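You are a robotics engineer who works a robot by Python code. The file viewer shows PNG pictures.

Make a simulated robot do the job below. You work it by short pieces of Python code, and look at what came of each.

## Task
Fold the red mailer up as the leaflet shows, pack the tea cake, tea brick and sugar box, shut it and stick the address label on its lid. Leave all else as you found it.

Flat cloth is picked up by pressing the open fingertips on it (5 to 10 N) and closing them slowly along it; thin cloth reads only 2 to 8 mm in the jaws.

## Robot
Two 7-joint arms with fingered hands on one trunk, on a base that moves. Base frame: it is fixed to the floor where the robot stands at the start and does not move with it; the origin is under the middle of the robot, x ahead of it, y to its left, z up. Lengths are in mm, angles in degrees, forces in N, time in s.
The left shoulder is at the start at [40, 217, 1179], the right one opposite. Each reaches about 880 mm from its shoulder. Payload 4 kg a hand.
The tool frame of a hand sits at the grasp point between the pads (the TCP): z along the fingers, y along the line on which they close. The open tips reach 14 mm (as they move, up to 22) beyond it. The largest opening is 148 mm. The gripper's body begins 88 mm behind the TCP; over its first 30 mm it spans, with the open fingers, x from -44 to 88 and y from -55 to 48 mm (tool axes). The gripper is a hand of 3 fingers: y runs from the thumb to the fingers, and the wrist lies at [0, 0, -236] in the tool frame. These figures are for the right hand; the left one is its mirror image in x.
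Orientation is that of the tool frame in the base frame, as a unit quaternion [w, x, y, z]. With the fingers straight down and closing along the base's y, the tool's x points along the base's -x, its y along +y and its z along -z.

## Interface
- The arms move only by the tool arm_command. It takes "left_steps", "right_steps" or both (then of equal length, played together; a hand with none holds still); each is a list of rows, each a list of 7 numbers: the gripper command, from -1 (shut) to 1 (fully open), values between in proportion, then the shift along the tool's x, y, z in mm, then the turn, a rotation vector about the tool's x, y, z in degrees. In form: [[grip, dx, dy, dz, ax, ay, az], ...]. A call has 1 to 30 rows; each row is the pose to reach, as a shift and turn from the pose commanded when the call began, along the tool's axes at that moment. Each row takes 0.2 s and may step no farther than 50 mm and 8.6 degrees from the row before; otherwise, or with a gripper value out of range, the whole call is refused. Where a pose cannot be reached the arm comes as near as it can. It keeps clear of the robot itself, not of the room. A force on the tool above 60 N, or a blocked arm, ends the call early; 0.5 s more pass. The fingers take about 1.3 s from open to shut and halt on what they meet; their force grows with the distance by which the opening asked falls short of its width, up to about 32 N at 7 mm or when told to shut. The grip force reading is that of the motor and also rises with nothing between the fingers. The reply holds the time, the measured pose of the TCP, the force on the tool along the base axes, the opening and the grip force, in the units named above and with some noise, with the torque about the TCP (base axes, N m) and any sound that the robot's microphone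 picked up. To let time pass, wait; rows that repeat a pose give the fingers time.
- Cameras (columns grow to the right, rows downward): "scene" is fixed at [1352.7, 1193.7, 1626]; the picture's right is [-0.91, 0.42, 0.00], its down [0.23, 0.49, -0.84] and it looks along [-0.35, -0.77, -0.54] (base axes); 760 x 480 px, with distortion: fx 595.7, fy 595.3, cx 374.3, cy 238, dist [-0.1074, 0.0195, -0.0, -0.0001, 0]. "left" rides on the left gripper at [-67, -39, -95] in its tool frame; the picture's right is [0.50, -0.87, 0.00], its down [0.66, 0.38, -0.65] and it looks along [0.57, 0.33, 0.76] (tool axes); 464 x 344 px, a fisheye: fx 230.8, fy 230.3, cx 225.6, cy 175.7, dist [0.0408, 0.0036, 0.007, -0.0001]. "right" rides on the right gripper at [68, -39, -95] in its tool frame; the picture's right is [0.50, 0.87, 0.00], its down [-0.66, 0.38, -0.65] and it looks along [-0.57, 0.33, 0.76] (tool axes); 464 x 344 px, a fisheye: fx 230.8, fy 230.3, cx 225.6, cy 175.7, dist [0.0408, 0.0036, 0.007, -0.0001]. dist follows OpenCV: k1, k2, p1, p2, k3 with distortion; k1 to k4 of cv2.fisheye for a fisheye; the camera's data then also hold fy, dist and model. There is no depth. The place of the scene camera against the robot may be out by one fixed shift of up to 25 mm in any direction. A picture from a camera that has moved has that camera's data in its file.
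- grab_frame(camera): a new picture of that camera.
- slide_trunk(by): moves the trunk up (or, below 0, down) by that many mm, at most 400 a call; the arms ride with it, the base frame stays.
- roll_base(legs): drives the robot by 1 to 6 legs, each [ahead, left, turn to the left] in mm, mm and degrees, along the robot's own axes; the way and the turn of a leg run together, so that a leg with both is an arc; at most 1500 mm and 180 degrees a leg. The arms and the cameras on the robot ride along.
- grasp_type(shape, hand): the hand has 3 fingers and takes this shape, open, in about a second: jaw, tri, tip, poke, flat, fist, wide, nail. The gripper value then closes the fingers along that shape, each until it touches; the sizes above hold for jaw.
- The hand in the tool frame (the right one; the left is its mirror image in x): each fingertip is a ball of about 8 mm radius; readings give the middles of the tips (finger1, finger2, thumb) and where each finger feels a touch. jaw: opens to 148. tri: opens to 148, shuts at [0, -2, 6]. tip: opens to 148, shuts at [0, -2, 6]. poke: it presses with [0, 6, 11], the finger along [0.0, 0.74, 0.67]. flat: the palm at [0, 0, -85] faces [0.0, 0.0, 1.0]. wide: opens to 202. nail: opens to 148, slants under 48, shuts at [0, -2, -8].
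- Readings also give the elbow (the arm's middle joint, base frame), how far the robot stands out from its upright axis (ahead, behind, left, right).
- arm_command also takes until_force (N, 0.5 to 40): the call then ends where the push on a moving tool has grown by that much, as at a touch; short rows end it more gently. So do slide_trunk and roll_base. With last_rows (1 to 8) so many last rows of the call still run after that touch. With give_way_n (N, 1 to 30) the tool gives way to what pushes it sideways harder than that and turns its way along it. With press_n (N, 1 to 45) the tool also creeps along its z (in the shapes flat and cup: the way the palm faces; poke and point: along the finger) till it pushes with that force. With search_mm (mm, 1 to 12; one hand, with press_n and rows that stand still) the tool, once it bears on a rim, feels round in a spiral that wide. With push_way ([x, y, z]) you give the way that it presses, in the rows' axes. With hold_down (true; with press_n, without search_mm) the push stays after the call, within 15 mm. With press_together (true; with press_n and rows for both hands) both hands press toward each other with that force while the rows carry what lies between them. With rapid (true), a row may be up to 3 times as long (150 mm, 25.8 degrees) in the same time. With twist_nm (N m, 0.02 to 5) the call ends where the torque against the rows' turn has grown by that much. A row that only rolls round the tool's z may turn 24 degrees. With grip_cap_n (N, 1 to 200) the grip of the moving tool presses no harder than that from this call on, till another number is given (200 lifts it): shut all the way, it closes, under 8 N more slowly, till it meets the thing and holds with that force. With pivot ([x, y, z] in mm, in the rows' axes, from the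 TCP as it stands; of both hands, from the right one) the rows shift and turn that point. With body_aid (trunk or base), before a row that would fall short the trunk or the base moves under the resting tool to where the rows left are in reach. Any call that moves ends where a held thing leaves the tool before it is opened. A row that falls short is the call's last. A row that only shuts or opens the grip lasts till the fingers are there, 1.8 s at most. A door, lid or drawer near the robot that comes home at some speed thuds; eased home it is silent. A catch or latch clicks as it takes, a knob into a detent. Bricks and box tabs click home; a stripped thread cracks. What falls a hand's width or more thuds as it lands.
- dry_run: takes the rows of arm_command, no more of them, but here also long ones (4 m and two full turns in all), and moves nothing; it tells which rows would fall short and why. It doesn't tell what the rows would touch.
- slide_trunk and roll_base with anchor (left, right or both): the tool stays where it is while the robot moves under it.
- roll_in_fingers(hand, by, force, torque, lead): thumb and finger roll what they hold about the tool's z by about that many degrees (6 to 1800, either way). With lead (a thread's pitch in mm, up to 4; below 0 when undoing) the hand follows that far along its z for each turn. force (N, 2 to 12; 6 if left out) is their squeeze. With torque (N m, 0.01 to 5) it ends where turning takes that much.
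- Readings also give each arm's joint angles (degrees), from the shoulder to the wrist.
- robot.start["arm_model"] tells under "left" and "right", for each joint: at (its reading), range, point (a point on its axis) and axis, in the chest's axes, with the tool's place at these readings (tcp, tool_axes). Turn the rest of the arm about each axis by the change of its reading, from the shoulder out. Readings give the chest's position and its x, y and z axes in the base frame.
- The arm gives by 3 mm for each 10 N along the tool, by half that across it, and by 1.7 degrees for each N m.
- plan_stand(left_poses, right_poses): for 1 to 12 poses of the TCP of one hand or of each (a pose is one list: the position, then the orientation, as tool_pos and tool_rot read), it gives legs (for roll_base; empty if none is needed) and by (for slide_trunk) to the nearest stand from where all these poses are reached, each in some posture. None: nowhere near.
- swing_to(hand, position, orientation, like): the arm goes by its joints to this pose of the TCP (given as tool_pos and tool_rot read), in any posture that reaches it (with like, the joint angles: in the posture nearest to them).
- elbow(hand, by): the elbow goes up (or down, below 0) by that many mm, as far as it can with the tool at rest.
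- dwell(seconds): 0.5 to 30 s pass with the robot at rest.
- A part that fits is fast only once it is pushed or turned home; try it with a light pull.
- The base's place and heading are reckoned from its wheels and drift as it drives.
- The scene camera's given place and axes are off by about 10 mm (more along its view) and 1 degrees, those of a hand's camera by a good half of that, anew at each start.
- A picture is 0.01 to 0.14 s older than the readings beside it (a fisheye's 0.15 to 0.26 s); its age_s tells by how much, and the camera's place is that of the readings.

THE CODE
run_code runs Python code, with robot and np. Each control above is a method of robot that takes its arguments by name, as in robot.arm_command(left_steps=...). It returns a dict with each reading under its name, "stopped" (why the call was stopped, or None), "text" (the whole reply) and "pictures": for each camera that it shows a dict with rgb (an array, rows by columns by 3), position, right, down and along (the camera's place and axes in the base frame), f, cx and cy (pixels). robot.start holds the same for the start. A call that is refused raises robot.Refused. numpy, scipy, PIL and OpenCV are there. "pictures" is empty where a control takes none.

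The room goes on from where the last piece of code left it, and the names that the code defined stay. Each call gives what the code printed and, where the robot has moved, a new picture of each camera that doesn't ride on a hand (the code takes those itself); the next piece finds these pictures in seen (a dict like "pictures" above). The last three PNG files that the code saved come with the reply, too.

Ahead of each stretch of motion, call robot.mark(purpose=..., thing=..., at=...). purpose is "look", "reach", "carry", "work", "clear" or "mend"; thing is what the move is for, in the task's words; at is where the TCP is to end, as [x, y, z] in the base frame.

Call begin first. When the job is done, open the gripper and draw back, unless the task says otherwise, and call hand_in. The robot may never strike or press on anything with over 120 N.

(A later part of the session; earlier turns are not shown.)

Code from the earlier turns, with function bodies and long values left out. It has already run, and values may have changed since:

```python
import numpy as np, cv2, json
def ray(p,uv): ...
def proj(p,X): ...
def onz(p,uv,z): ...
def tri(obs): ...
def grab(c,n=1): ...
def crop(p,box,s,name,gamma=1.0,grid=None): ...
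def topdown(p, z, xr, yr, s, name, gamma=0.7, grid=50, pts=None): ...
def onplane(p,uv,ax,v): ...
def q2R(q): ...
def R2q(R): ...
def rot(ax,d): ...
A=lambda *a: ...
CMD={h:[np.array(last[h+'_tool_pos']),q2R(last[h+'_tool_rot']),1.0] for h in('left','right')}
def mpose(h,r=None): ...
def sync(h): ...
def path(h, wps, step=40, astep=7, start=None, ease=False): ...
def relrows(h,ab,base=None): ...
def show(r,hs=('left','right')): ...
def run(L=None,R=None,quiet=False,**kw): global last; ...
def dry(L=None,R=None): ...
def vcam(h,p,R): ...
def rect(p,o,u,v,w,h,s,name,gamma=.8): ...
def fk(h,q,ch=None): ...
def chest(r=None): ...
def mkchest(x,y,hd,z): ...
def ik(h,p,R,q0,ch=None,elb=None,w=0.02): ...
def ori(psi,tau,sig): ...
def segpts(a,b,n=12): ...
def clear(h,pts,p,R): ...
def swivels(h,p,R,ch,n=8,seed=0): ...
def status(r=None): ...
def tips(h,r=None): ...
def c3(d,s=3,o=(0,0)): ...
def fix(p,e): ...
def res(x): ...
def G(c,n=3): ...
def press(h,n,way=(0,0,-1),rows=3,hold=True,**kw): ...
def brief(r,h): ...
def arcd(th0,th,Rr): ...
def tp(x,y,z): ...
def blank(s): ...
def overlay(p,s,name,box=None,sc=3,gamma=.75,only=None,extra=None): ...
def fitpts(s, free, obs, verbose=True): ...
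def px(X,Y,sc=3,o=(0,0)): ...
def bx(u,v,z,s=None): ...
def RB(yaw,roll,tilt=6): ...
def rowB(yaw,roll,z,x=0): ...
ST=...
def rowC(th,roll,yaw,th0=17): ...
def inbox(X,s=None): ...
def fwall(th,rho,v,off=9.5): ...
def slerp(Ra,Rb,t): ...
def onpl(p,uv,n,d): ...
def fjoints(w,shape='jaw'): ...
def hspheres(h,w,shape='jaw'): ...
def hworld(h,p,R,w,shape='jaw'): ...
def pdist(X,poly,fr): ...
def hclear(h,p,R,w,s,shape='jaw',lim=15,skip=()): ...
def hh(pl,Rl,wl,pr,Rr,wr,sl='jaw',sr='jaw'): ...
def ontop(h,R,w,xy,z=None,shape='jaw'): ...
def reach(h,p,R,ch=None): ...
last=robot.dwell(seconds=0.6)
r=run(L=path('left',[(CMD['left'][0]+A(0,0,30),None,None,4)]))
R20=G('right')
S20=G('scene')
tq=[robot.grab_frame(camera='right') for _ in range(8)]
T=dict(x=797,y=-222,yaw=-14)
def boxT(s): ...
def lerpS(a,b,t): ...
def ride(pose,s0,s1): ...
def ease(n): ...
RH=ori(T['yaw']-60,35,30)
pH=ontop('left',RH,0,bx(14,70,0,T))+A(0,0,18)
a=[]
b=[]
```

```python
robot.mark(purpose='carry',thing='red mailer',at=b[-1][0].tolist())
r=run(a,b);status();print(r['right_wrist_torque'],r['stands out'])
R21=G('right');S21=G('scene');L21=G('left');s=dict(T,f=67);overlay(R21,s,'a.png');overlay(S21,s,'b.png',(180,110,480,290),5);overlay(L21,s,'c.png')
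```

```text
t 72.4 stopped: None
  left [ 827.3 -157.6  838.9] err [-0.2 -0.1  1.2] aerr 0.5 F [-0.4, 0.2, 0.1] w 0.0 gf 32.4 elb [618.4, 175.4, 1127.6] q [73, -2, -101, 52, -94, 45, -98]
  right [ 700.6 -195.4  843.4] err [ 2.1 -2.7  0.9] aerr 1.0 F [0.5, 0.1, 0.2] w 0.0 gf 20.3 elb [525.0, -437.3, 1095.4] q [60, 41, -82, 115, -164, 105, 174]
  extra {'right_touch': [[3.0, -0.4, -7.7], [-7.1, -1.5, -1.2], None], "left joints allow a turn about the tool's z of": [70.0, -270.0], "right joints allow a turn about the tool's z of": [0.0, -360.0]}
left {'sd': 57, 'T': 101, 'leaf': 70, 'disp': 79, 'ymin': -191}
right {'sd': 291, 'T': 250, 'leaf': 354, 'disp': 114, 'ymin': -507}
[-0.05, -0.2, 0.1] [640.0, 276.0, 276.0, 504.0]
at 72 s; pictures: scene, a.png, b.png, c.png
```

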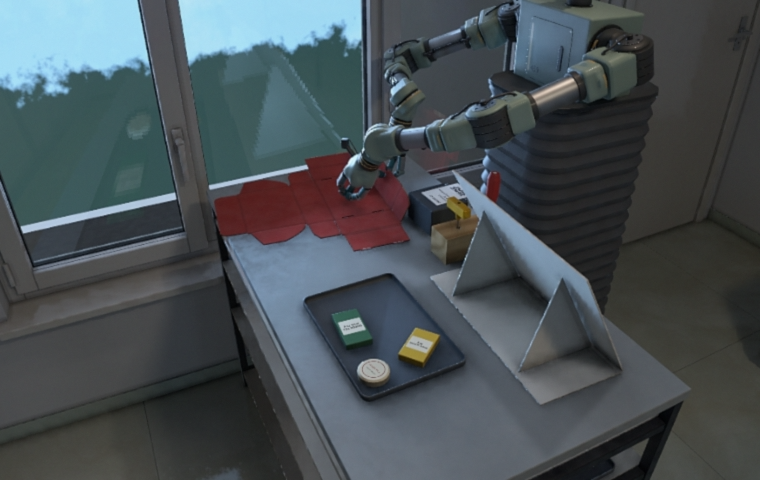

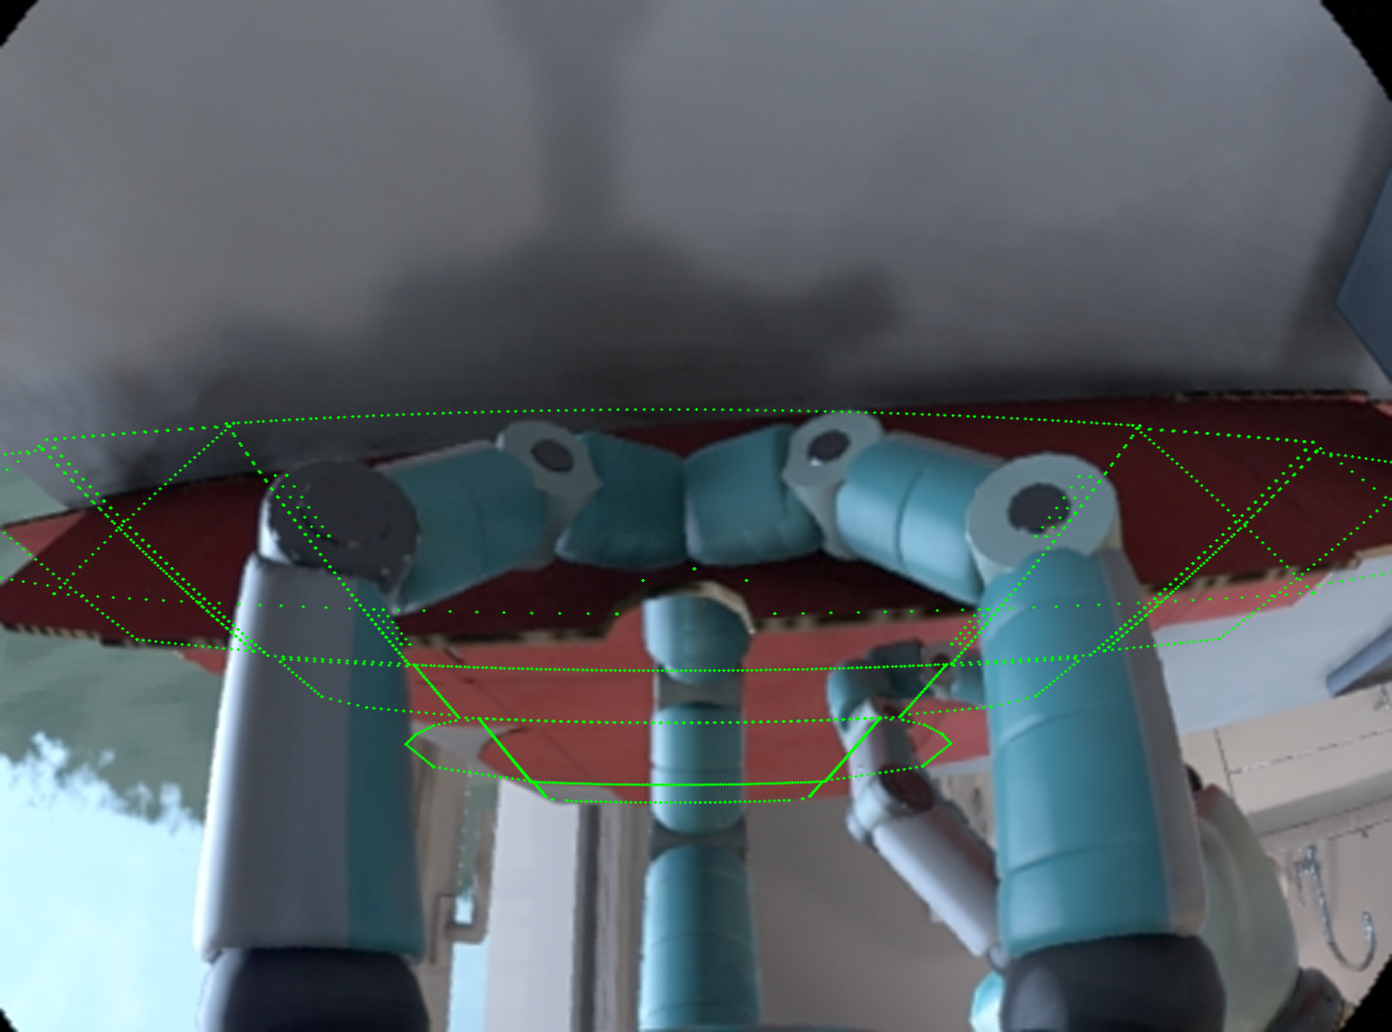

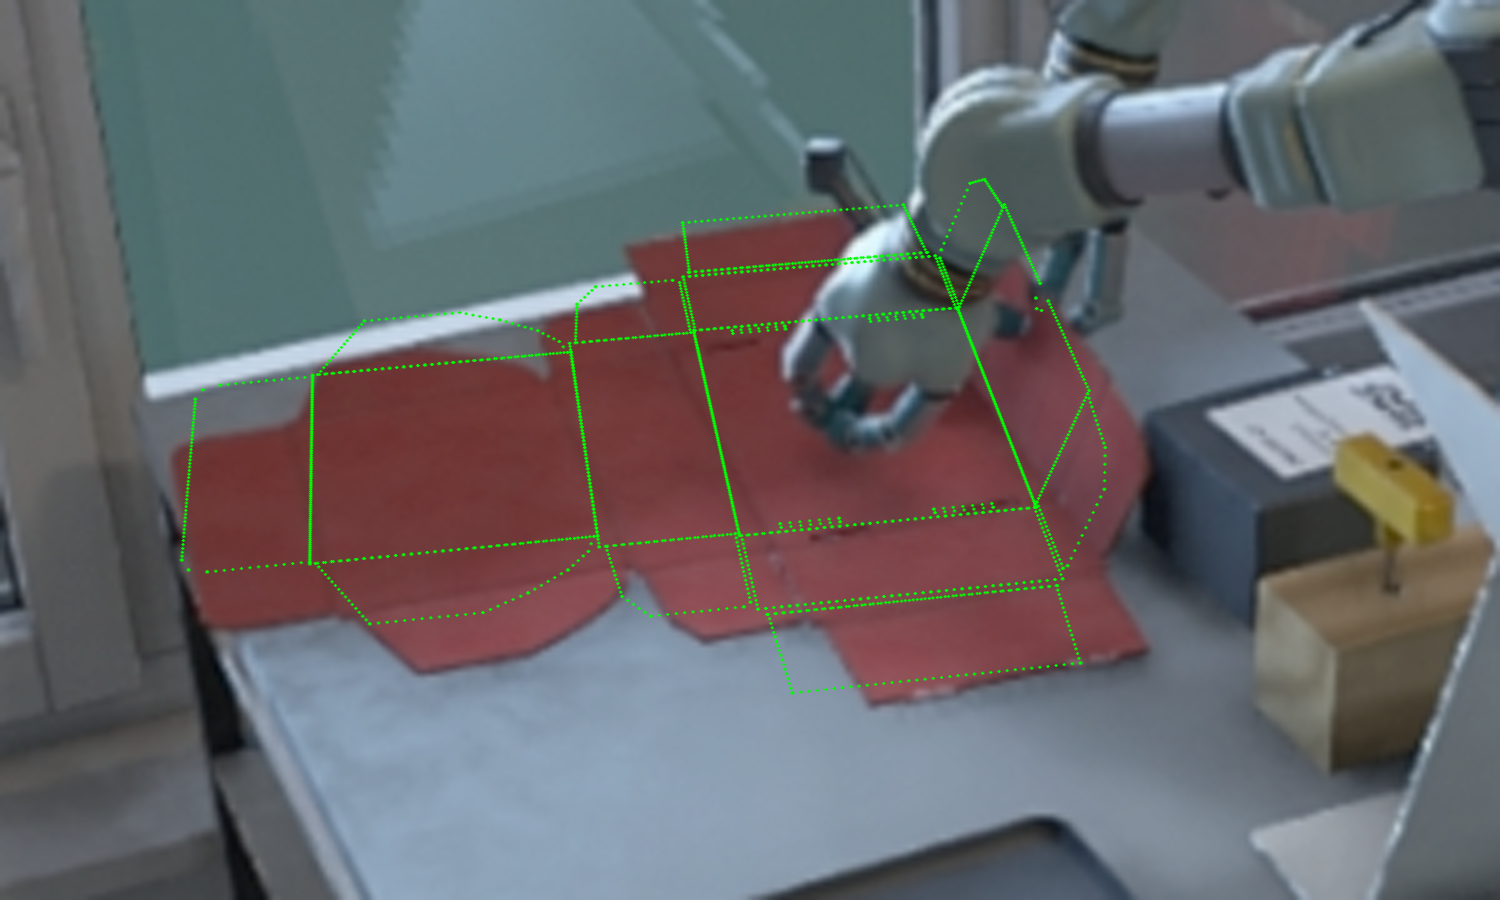

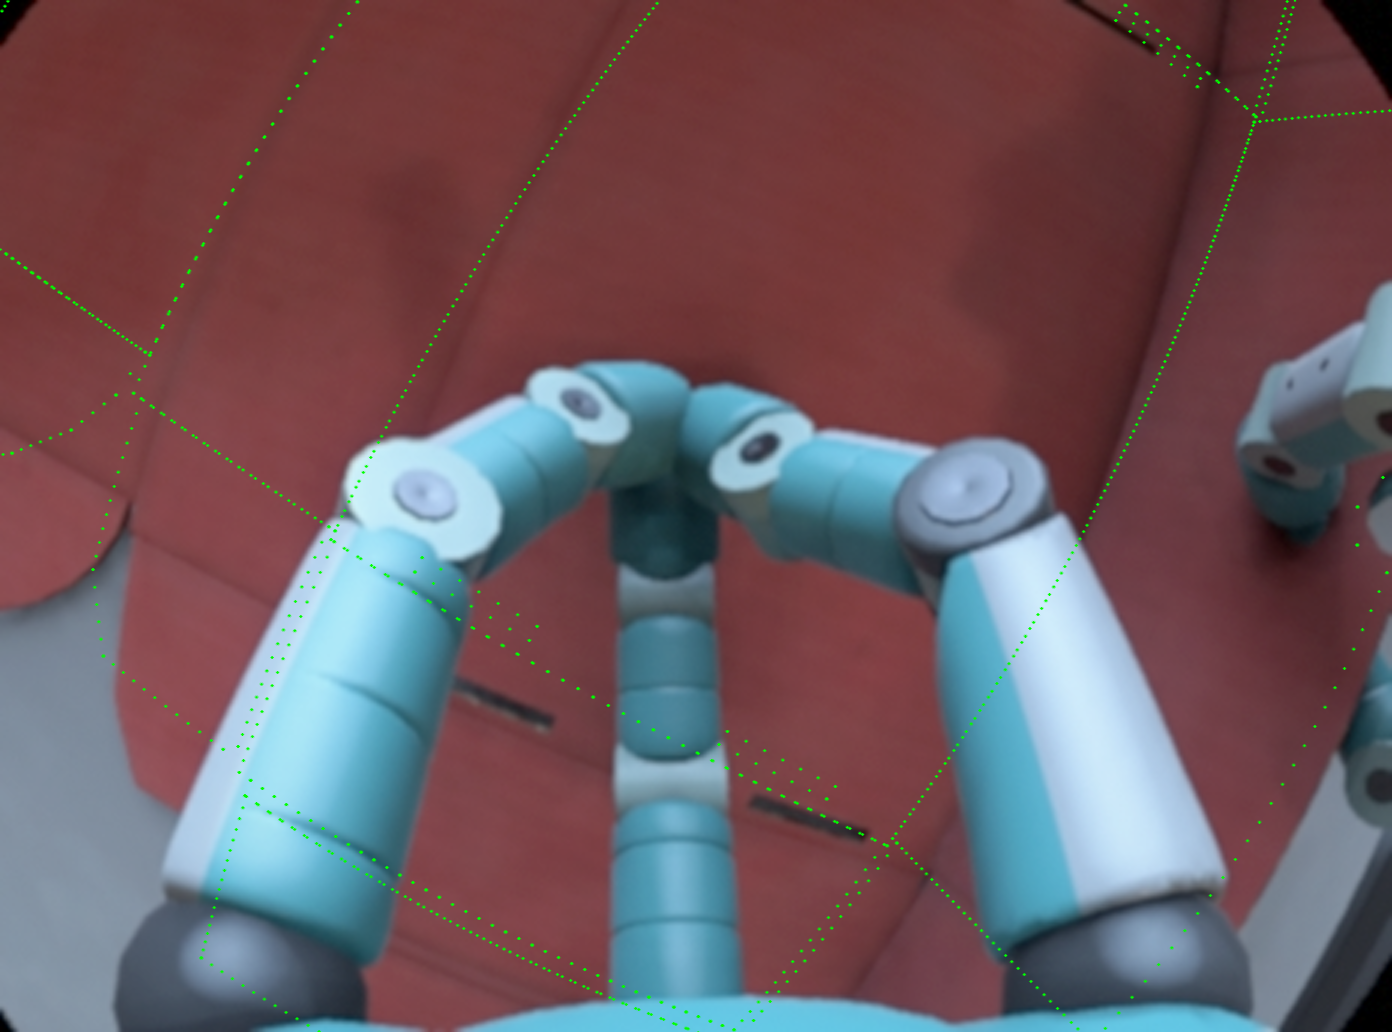

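```python
sp=lambda X,Y:px(X,Y,5,(180,110))
ST=fitpts(dict(x=802,y=-208,yaw=-7,f=67),['x','y','yaw','f'],[(S21,'iL',1,sp(1149,651)),(S21,'iL',2,sp(869,705)),(S21,'iR',2,sp(626,247)),(S21,'wL',5,sp(419,673)),(S21,'ebL',3,sp(705,640)),
(L21,'slotLf',(-58,116.5),px(868,836)),(L21,'slotLf',(-26,116.5),px(751,801)),(L21,'slotLb',(26,116.5),px(553,724)),(L21,'floor',(-81,-121),px(1219,78)),(R21,'f',2,px(606,635)),(R21,'f',6,px(755,630))])
overlay(S21,ST,'b.png',(180,110,480,290),5)
Pn,F=blank(ST)
for k in('wR','iR','efL','ebR'): print(k,Pn[k].round().tolist())
```

```text
{'x': 802.4, 'y': -209.6, 'yaw': -5.8, 'f': 68.4} res [ 0.5  0.9  1.2  0.6 -0.8 -0.4  0.6 -0.1  0.8  0.5 -1.  -3.7  0.8 -3.8  0.9 -2.2 -4.3  2.2  0.3  0.6  0.9 -0.8]
wR [[949.0, -334.0, 802.0], [951.0, -349.0, 802.0], [961.0, -367.0, 802.0], [981.0, -389.0, 802.0], [1004.0, -406.0, 802.0], [1061.0, -412.0, 802.0], [1096.0, -349.0, 802.0]]
iR [[707.0, -405.0, 802.0], [702.0, -479.0, 802.0], [846.0, -493.0, 802.0], [857.0, -420.0, 802.0]]
efL [[733.0, -81.0, 804.0], [740.0, -12.0, 804.0], [739.0, -8.0, 808.0], [722.0, -6.0, 852.0], [715.0, -27.0, 865.0], [708.0, -79.0, 869.0]]
ebR [[873.0, -338.0, 802.0], [866.0, -407.0, 802.0], [869.0, -412.0, 802.0], [917.0, -417.0, 802.0], [932.0, -396.0, 802.0], [942.0, -345.0, 802.0]]
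at 72 s; pictures: b.png
```

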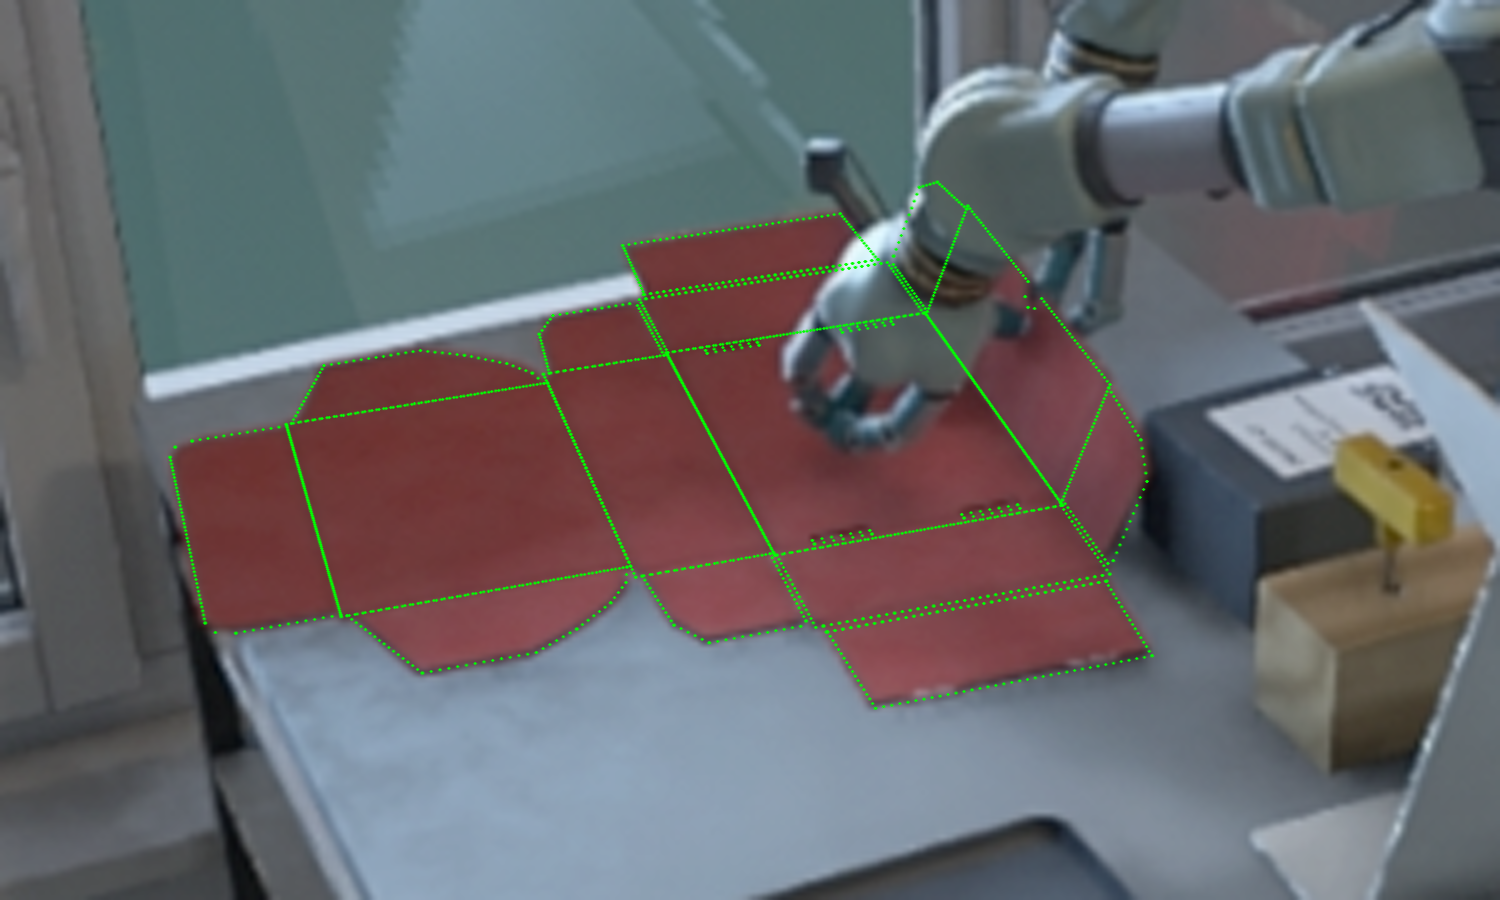

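```python
T=dict(x=770,y=-258,yaw=-12);ch2=(A(237,-60,1240),np.eye(3))
res_=[]
for hd in(-20,-35,-50,-65):
  for tau in(35,42,50,57):
    for sig in(30,-30,90,150,-90):
      for u in(-35,-20,-5):
        R=ori(T['yaw']+hd,tau,sig);p=ontop('left',R,0,bx(u,60,0,T))
        c=hclear('left',p,R,0,dict(T,f=45,b=138,lid=-10),lim=40,skip=('floor','sL'))
        m=min([v[0] for v in c.values()]+[40])
        res_.append((m,hd,tau,sig,u,reach('left',p,R,ch2),c))
for x in sorted(res_,key=lambda t:-t[0])[:14]: print(x)
print();[print(x) for x in sorted([x for x in res_ if x[3]==30],key=lambda t:-t[0])[:5]];
```

```text
(14, -20, 42, 150, -20, 508, {'f': (14, 'f1.0'), 'efL': (25, 'cam'), 'b': (30, 'f2.1'), 'lid': (14, 'palm'), 'wL': (18, 'palm'), 't': (15, 'wrist')})
(14, -35, 50, 150, -20, 503, {'f': (14, 'palm'), 'efL': (16, 'palm'), 'b': (26, 'f2.1'), 'lid': (16, 'f2.0'), 'wL': (18, 'palm'), 't': (39, 'wrist')})
(13, -20, 42, -30, -20, 510, {'f': (17, 'palm'), 'efL': (27, 'palm'), 'b': (27, 'f1.1'), 'lid': (13, 'f1.0'), 'wL': (20, 'palm'), 't': (16, 'wrist')})
(12, -20, 50, 150, -5, 511, {'f': (18, 'palm'), 'efL': (24, 'cam'), 'b': (17, 'f2.1'), 'ebL': (36, 'f2.1'), 'lid': (12, 'f2.0'), 'wL': (15, 'f2.0'), 't': (32, 'wrist')})
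(12, -65, 57, 150, -35, 540, {'f': (18, 'f1.0'), 'efL': (19, 'palm'), 'b': (32, 'f2.0'), 'ebL': (32, 'cam'), 'lid': (15, 'f2.0'), 'wL': (12, 'palm'), 'rL': (29, 'cam'), 'iL': (31, 'cam')})
(11, -50, 50, -30, -20, 525, {'f': (15, 'f2.0'), 'efL': (19, 'palm'), 'b': (32, 'f1.1'), 'lid': (12, 'palm'), 'wL': (11, 'palm')})
(11, -50, 50, 150, -35, 508, {'f': (11, 'f1.0'), 'efL': (13, 'palm'), 'b': (36, 'f2.1'), 'lid': (20, 'palm'), 'wL': (18, 'palm'), 'rL': (40, 'cam')})
(11, -50, 57, 150, -20, 520, {'f': (16, 'palm'), 'efL': (15, 'palm'), 'b': (23, 'f2.1'), 'ebL': (35, 'f2.0'), 'lid': (11, 'f2.0'), 'wL': (13, 'f2.0'), 'rL': (29, 'cam'), 'iL': (30, 'cam')})
(10, -50, 42, -30, -35, 516, {'f': (10, 'f2.0'), 'efL': (21, 'palm'), 'lid': (11, 'palm'), 'wL': (11, 'palm'), 't': (31, 'wrist')})
(10, -50, 57, -30, -5, 538, {'f': (19, 'palm'), 'efL': (19, 'palm'), 'b': (20, 'f1.1'), 'ebL': (35, 'f0.0'), 'lid': (10, 'f1.0'), 'wL': (10, 'palm')})
(9, -35, 42, -30, -35, 501, {'f': (9, 'f2.0'), 'efL': (16, 'palm'), 'lid': (20, 'palm'), 'wL': (21, 'palm'), 't': (27, 'wrist')})
(9, -35, 42, -30, -20, 513, {'f': (19, 'f2.0'), 'efL': (26, 'palm'), 'b': (29, 'f1.1'), 'lid': (9, 'palm'), 'wL': (9, 'palm'), 't': (16, 'wrist')})
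(9, -35, 50, -30, -20, 507, {'f': (9, 'palm'), 'efL': (11, 'palm'), 'b': (31, 'f1.1'), 'lid': (18, 'f1.0'), 'wL': (22, 'palm')})
(9, -50, 42, 150, -35, 514, {'f': (14, 'f1.0'), 'efL': (20, 'f1.0'), 'b': (34, 'f2.1'), 'lid': (9, 'palm'), 'wL': (9, 'palm'), 't': (28, 'wrist')})

(-6, -20, 42, 30, -5, 520, {'f': (25, 'f0.0'), 'efL': (38, 'palm'), 'b': (16, 'f1.1'), 'ebL': (33, 'f1.0'), 'lid': (-6, 'cam'), 'wL': (8, 'palm'), 't': (2, 'wrist')})
(-6, -20, 50, 30, -5, 511, {'f': (18, 'palm'), 'efL': (27, 'palm'), 'b': (17, 'f1.1'), 'ebL': (36, 'f1.1'), 'lid': (-6, 'cam'), 'wL': (15, 'f1.0'), 't': (23, 'cam')})
(-6, -35, 42, 30, -5, 524, {'f': (30, 'f0.0'), 'efL': (37, 'f0.0'), 'b': (10, 'f1.1'), 'ebL': (28, 'f1.0'), 'lid': (-6, 'palm'), 'wL': (-4, 'palm'), 't': (5, 'wrist')})
(-6, -35, 57, 30, -35, 489, {'f': (-6, 'palm'), 'efL': (-4, 'palm'), 'lid': (-5, 'cam'), 'wL': (11, 'cam'), 't': (3, 'cam')})
(-6, -50, 50, 30, -20, 521, {'f': (22, 'f0.0'), 'efL': (24, 'palm'), 'b': (21, 'f1.1'), 'ebL': (35, 'f1.0'), 'lid': (-6, 'cam'), 'wL': (0, 'cam'), 't': (19, 'cam')})
at 72 s; pictures: none, as the robot has not moved
```

```python
sync('left');sync('right')
robot.mark(purpose='reach',thing='red mailer floor',at=(CMD['left'][0]-A(0,0,20)).tolist())
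r=run(L=path('left',[(CMD['left'][0]-A(0,0,14),None,None),(CMD['left'][0]-A(0,0,28),None,None,4)]),until_force=5)
sync('left');CMD['left'][2]=-1
M1=dict(x=795,y=-245,yaw=-9);T=dict(x=770,y=-259,yaw=-12.5)
a=[];b=[]
pl=CMD['left'][0]-A(0,0,3)
for t in ease(9):
    s=lerpS(lerpS(ST,M1,t),lerpS(M1,T,t),t)
    a.append((ride((pl,CMD['left'][1]),ST,s)[0],CMD['left'][1],-1));b.append((ride(CMD['right'],ST,s)[0],CMD['right'][1],-1))
d=dry(a,b)
robot.mark(purpose='carry',thing='red mailer',at=b[-1][0].tolist())
r=run(a,b);status();print(r['right_wrist_torque'],r['stands out'])
R22=G('right');S22=G('scene');L22=G('left');s=dict(T,f=68);overlay(S22,s,'b.png',(180,110,480,290),5);overlay(L22,s,'c.png')
```

```text
t 74.5 stopped: stopped in row 5 (left hand): the force on the tool changed by as much as was asked; the commanded pose now lies on the row's line, as far along as the tool got
  left [ 828.6 -159.3  818. ] err [ 1.3 -1.7  7.1] aerr 0.0 F [-0.6, 0.1, 1.3] w 0.0 gf 32.2 elb [612.5, 167.2, 1113.7] q [70, -3, -100, 48, -93, 44, -101]
  extra {'right_touch': [[2.1, 0.0, -8.3], [-6.0, -0.8, -0.9], None], "left joints allow a turn about the tool's z of": [70.0, -280.0], 'stopped in row 5 (left hand)': "the force on the tool changed by as much as was asked; the commanded pose now lies on the row's line, as far along as the tool got"}
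every row is in reach
left fingertips at the last pose, as now bent (base frame): [[807.0, -219.0, 811.0], [804.0, -211.0, 808.0], [798.0, -218.0, 811.0]]
right fingertips at the last pose, as now bent (base frame): [[665.0, -227.0, 851.0], [679.0, -234.0, 855.0], [663.0, -238.0, 851.0]]
t 76.8 stopped: None
  left [ 801.7 -208.9  818.4] err [-0.2  3.3  3.4] aerr 0.0 F [-1.2, 1.7, 5.2] w 0.0 gf 31.8 elb [602.2, 131.4, 1111.6] q [70, -9, -102, 47, -96, 42, -93]
  right [ 672.2 -233.8  845. ] err [ 1.6 -0.7  1.6] aerr 0.4 F [1.5, 0.0, -2.9] w 0.0 gf 20.2 elb [491.8, -475.6, 1104.0] q [57, 49, -81, 121, -164, 103, 173]
  extra {'right_touch': [[2.1, -0.5, -7.0], [-6.3, -0.7, -0.9], None], "left joints allow a turn about the tool's z of": [70.0, -270.0], "right joints allow a turn about the tool's z of": [0.0, -360.0]}
left {'sd': 45, 'T': 103, 'leaf': 96, 'disp': 81, 'ymin': -242}
right {'sd': 327, 'T': 291, 'leaf': 394, 'disp': 150, 'ymin': -545}
[-0.05, -0.15, 0.1] [614.0, 276.0, 278.0, 542.0]
at 77 s; pictures: scene, b.png, c.png
```

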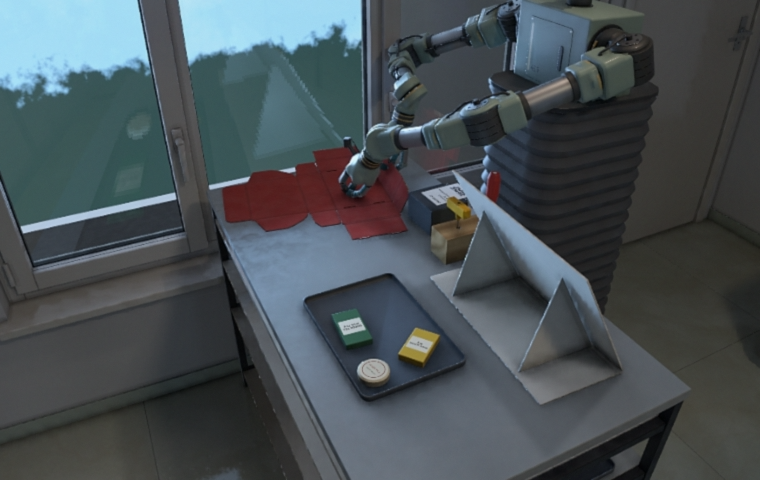

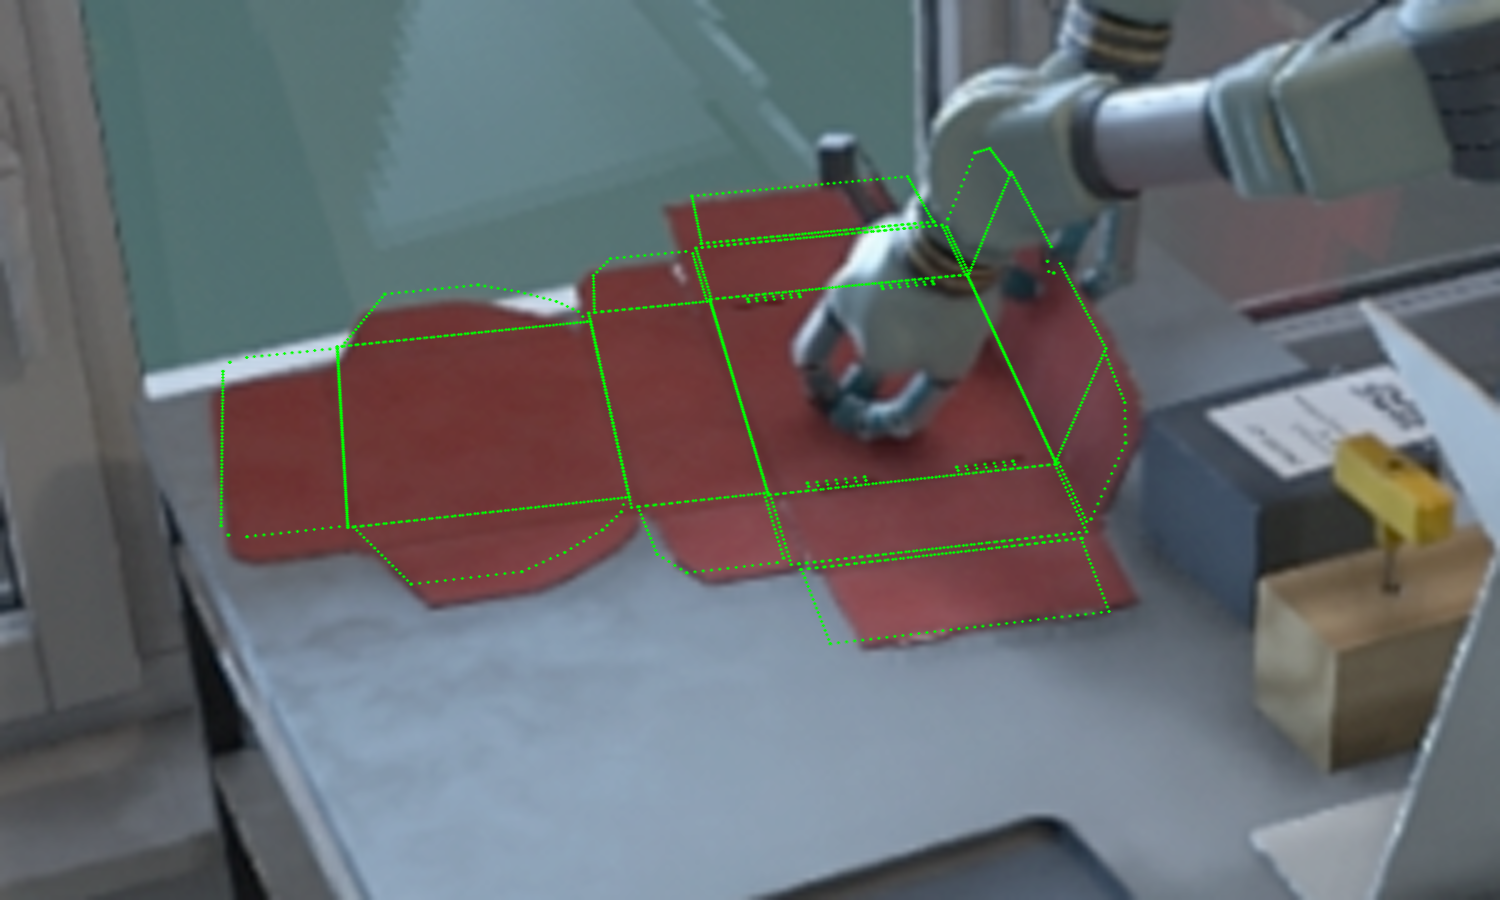

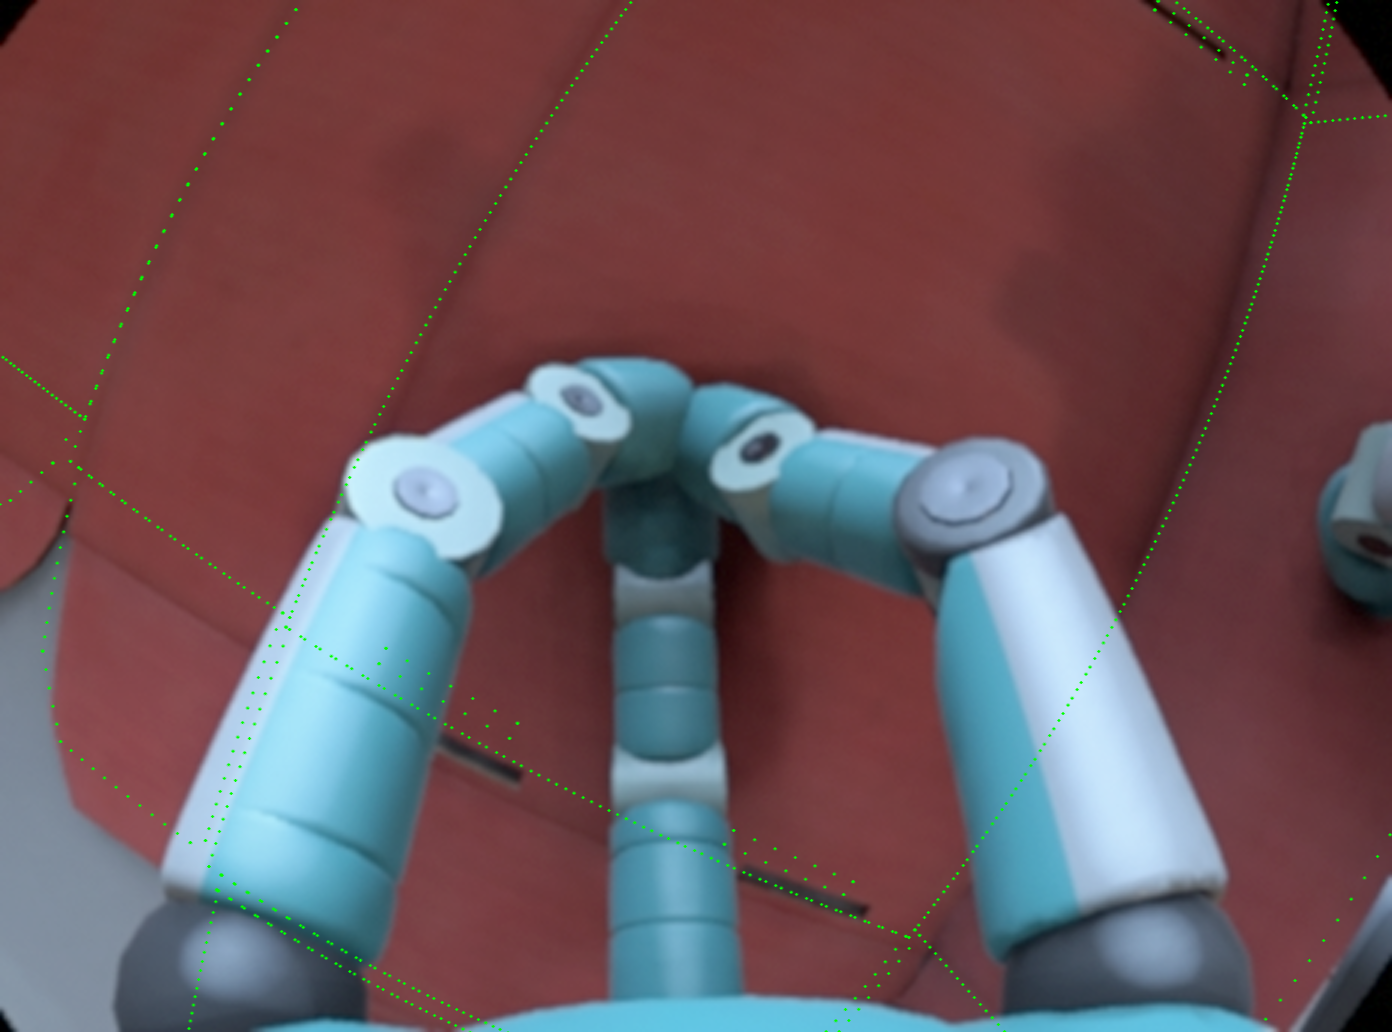

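```python
ST=fitpts(dict(T,f=68,yaw=-8),['x','y','yaw'],[(S22,'iL',1,sp(1137,601)),(S22,'iL',2,sp(862,649)),(S22,'iR',2,sp(665,207)),(S22,'wL',5,sp(431,607)),(S22,'ebL',3,sp(705,584)),
(L22,'slotLf',(-58,116.5),px(867,911)),(L22,'slotLf',(-26,116.5),px(742,872)),(L22,'slotLb',(26,116.5),px(521,777)),(L22,'slotRf',(-58,116.5),px(1226,56))])
Pn,F=blank(dict(ST,f=40))
for k in('wR','iR','efL','ebR','iL'): print(k,Pn[k].round().tolist())
```

```text
{'x': 772.1, 'y': -252.0, 'yaw': -9.0} res [ 0.7  1.8  0.8  0.5  0.5 -0.3  0.5 -0.4  1.4  0.2 -1.7 -1.  -0.2 -1.8  0.9 -0.  -1.3  4.9]
wR [[911.0, -384.0, 802.0], [913.0, -400.0, 802.0], [922.0, -418.0, 802.0], [941.0, -441.0, 802.0], [962.0, -459.0, 802.0], [1019.0, -468.0, 802.0], [1057.0, -407.0, 802.0]]
iR [[666.0, -442.0, 802.0], [657.0, -515.0, 802.0], [800.0, -538.0, 802.0], [815.0, -465.0, 802.0]]
efL [[709.0, -120.0, 803.0], [720.0, -51.0, 803.0], [718.0, -46.0, 806.0], [682.0, -41.0, 837.0], [668.0, -61.0, 845.0], [657.0, -112.0, 848.0]]
ebR [[835.0, -384.0, 802.0], [824.0, -453.0, 802.0], [828.0, -458.0, 802.0], [875.0, -465.0, 802.0], [891.0, -445.0, 802.0], [904.0, -395.0, 802.0]]
iL [[729.0, -39.0, 802.0], [744.0, 34.0, 802.0], [887.0, 11.0, 802.0], [879.0, -62.0, 802.0]]
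at 77 s; pictures: none, as the robot has not moved
```

```python
a=path('left',[(CMD['left'][0]+A(-1,-11,0),None,None,3)]);b=path('right',[(CMD['right'][0]+A(0,-7,0),None,None,3)])
r=run(a,b,quiet=True)
Ub=rot('z',-9)@A(1,0,0);p=CMD['right'][0];Rc=CMD['right'][1]
R2_=rot('z',18)@Rc
b=path('right',[(p-Ub*8,None,-.4,3),(p-Ub*28+A(0,0,3),rot('z',6)@Rc,.3,3),(p-Ub*25+A(0,-10,50),rot('z',12)@Rc,.3,2),(A(740,-340,950),ori(-5,25,-5),.3)])
robot.mark(purpose='clear',thing='red mailer front wall',at=[740,-340,950])
r=run(R=b,grip_cap_n=200);status()
last=robot.grasp_type(shape='poke',hand='right');print(last['right_fingertips'],last['right_width']);CMD['right'][2]=1
R23=G('right');S23=G('scene');L23=G('left');s=dict(ST,y=-260,f=40);overlay(R23,s,'a.png');overlay(S23,s,'b.png',(180,90,480,270),5);overlay(L23,s,'c.png')
```

```text
t 80.5 stopped: stopped in row 12 (right hand): the arm was blocked (forearm on something outside); the commanded pose is now the measured one
  right [ 682.2 -278.1  913.1] err [-57.8  61.9 -36.9] aerr 15.1 F [0.4, 0.6, -0.9] w 95.8 gf 0.2 elb [466.1, -513.2, 1161.2] q [68, 59, -83, 127, -154, 97, 153]
  extra {'left_touch': [None, [18.3, 15.3, -2.1], None], "right joints allow a turn about the tool's z of": [30.0, -360.0], 'the right forearm leant on something, up to 20 N': '', 'stops so far': 1, 'stopped in row 12 (right hand)': 'the arm was blocked (forearm on something outside); the commanded pose is now the measured one'}
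left {'sd': 48, 'T': 109, 'leaf': 106, 'disp': 89, 'ymin': -255}
right {'sd': 380, 'T': 345, 'leaf': 444, 'disp': 221, 'ymin': -587}
[[14.4, 8.7, -30.4], [-13.6, 8.7, -31.0], [-0.6, 1.8, 5.8]] 0.0
at 82 s; pictures: scene, a.png, b.png, c.png
```

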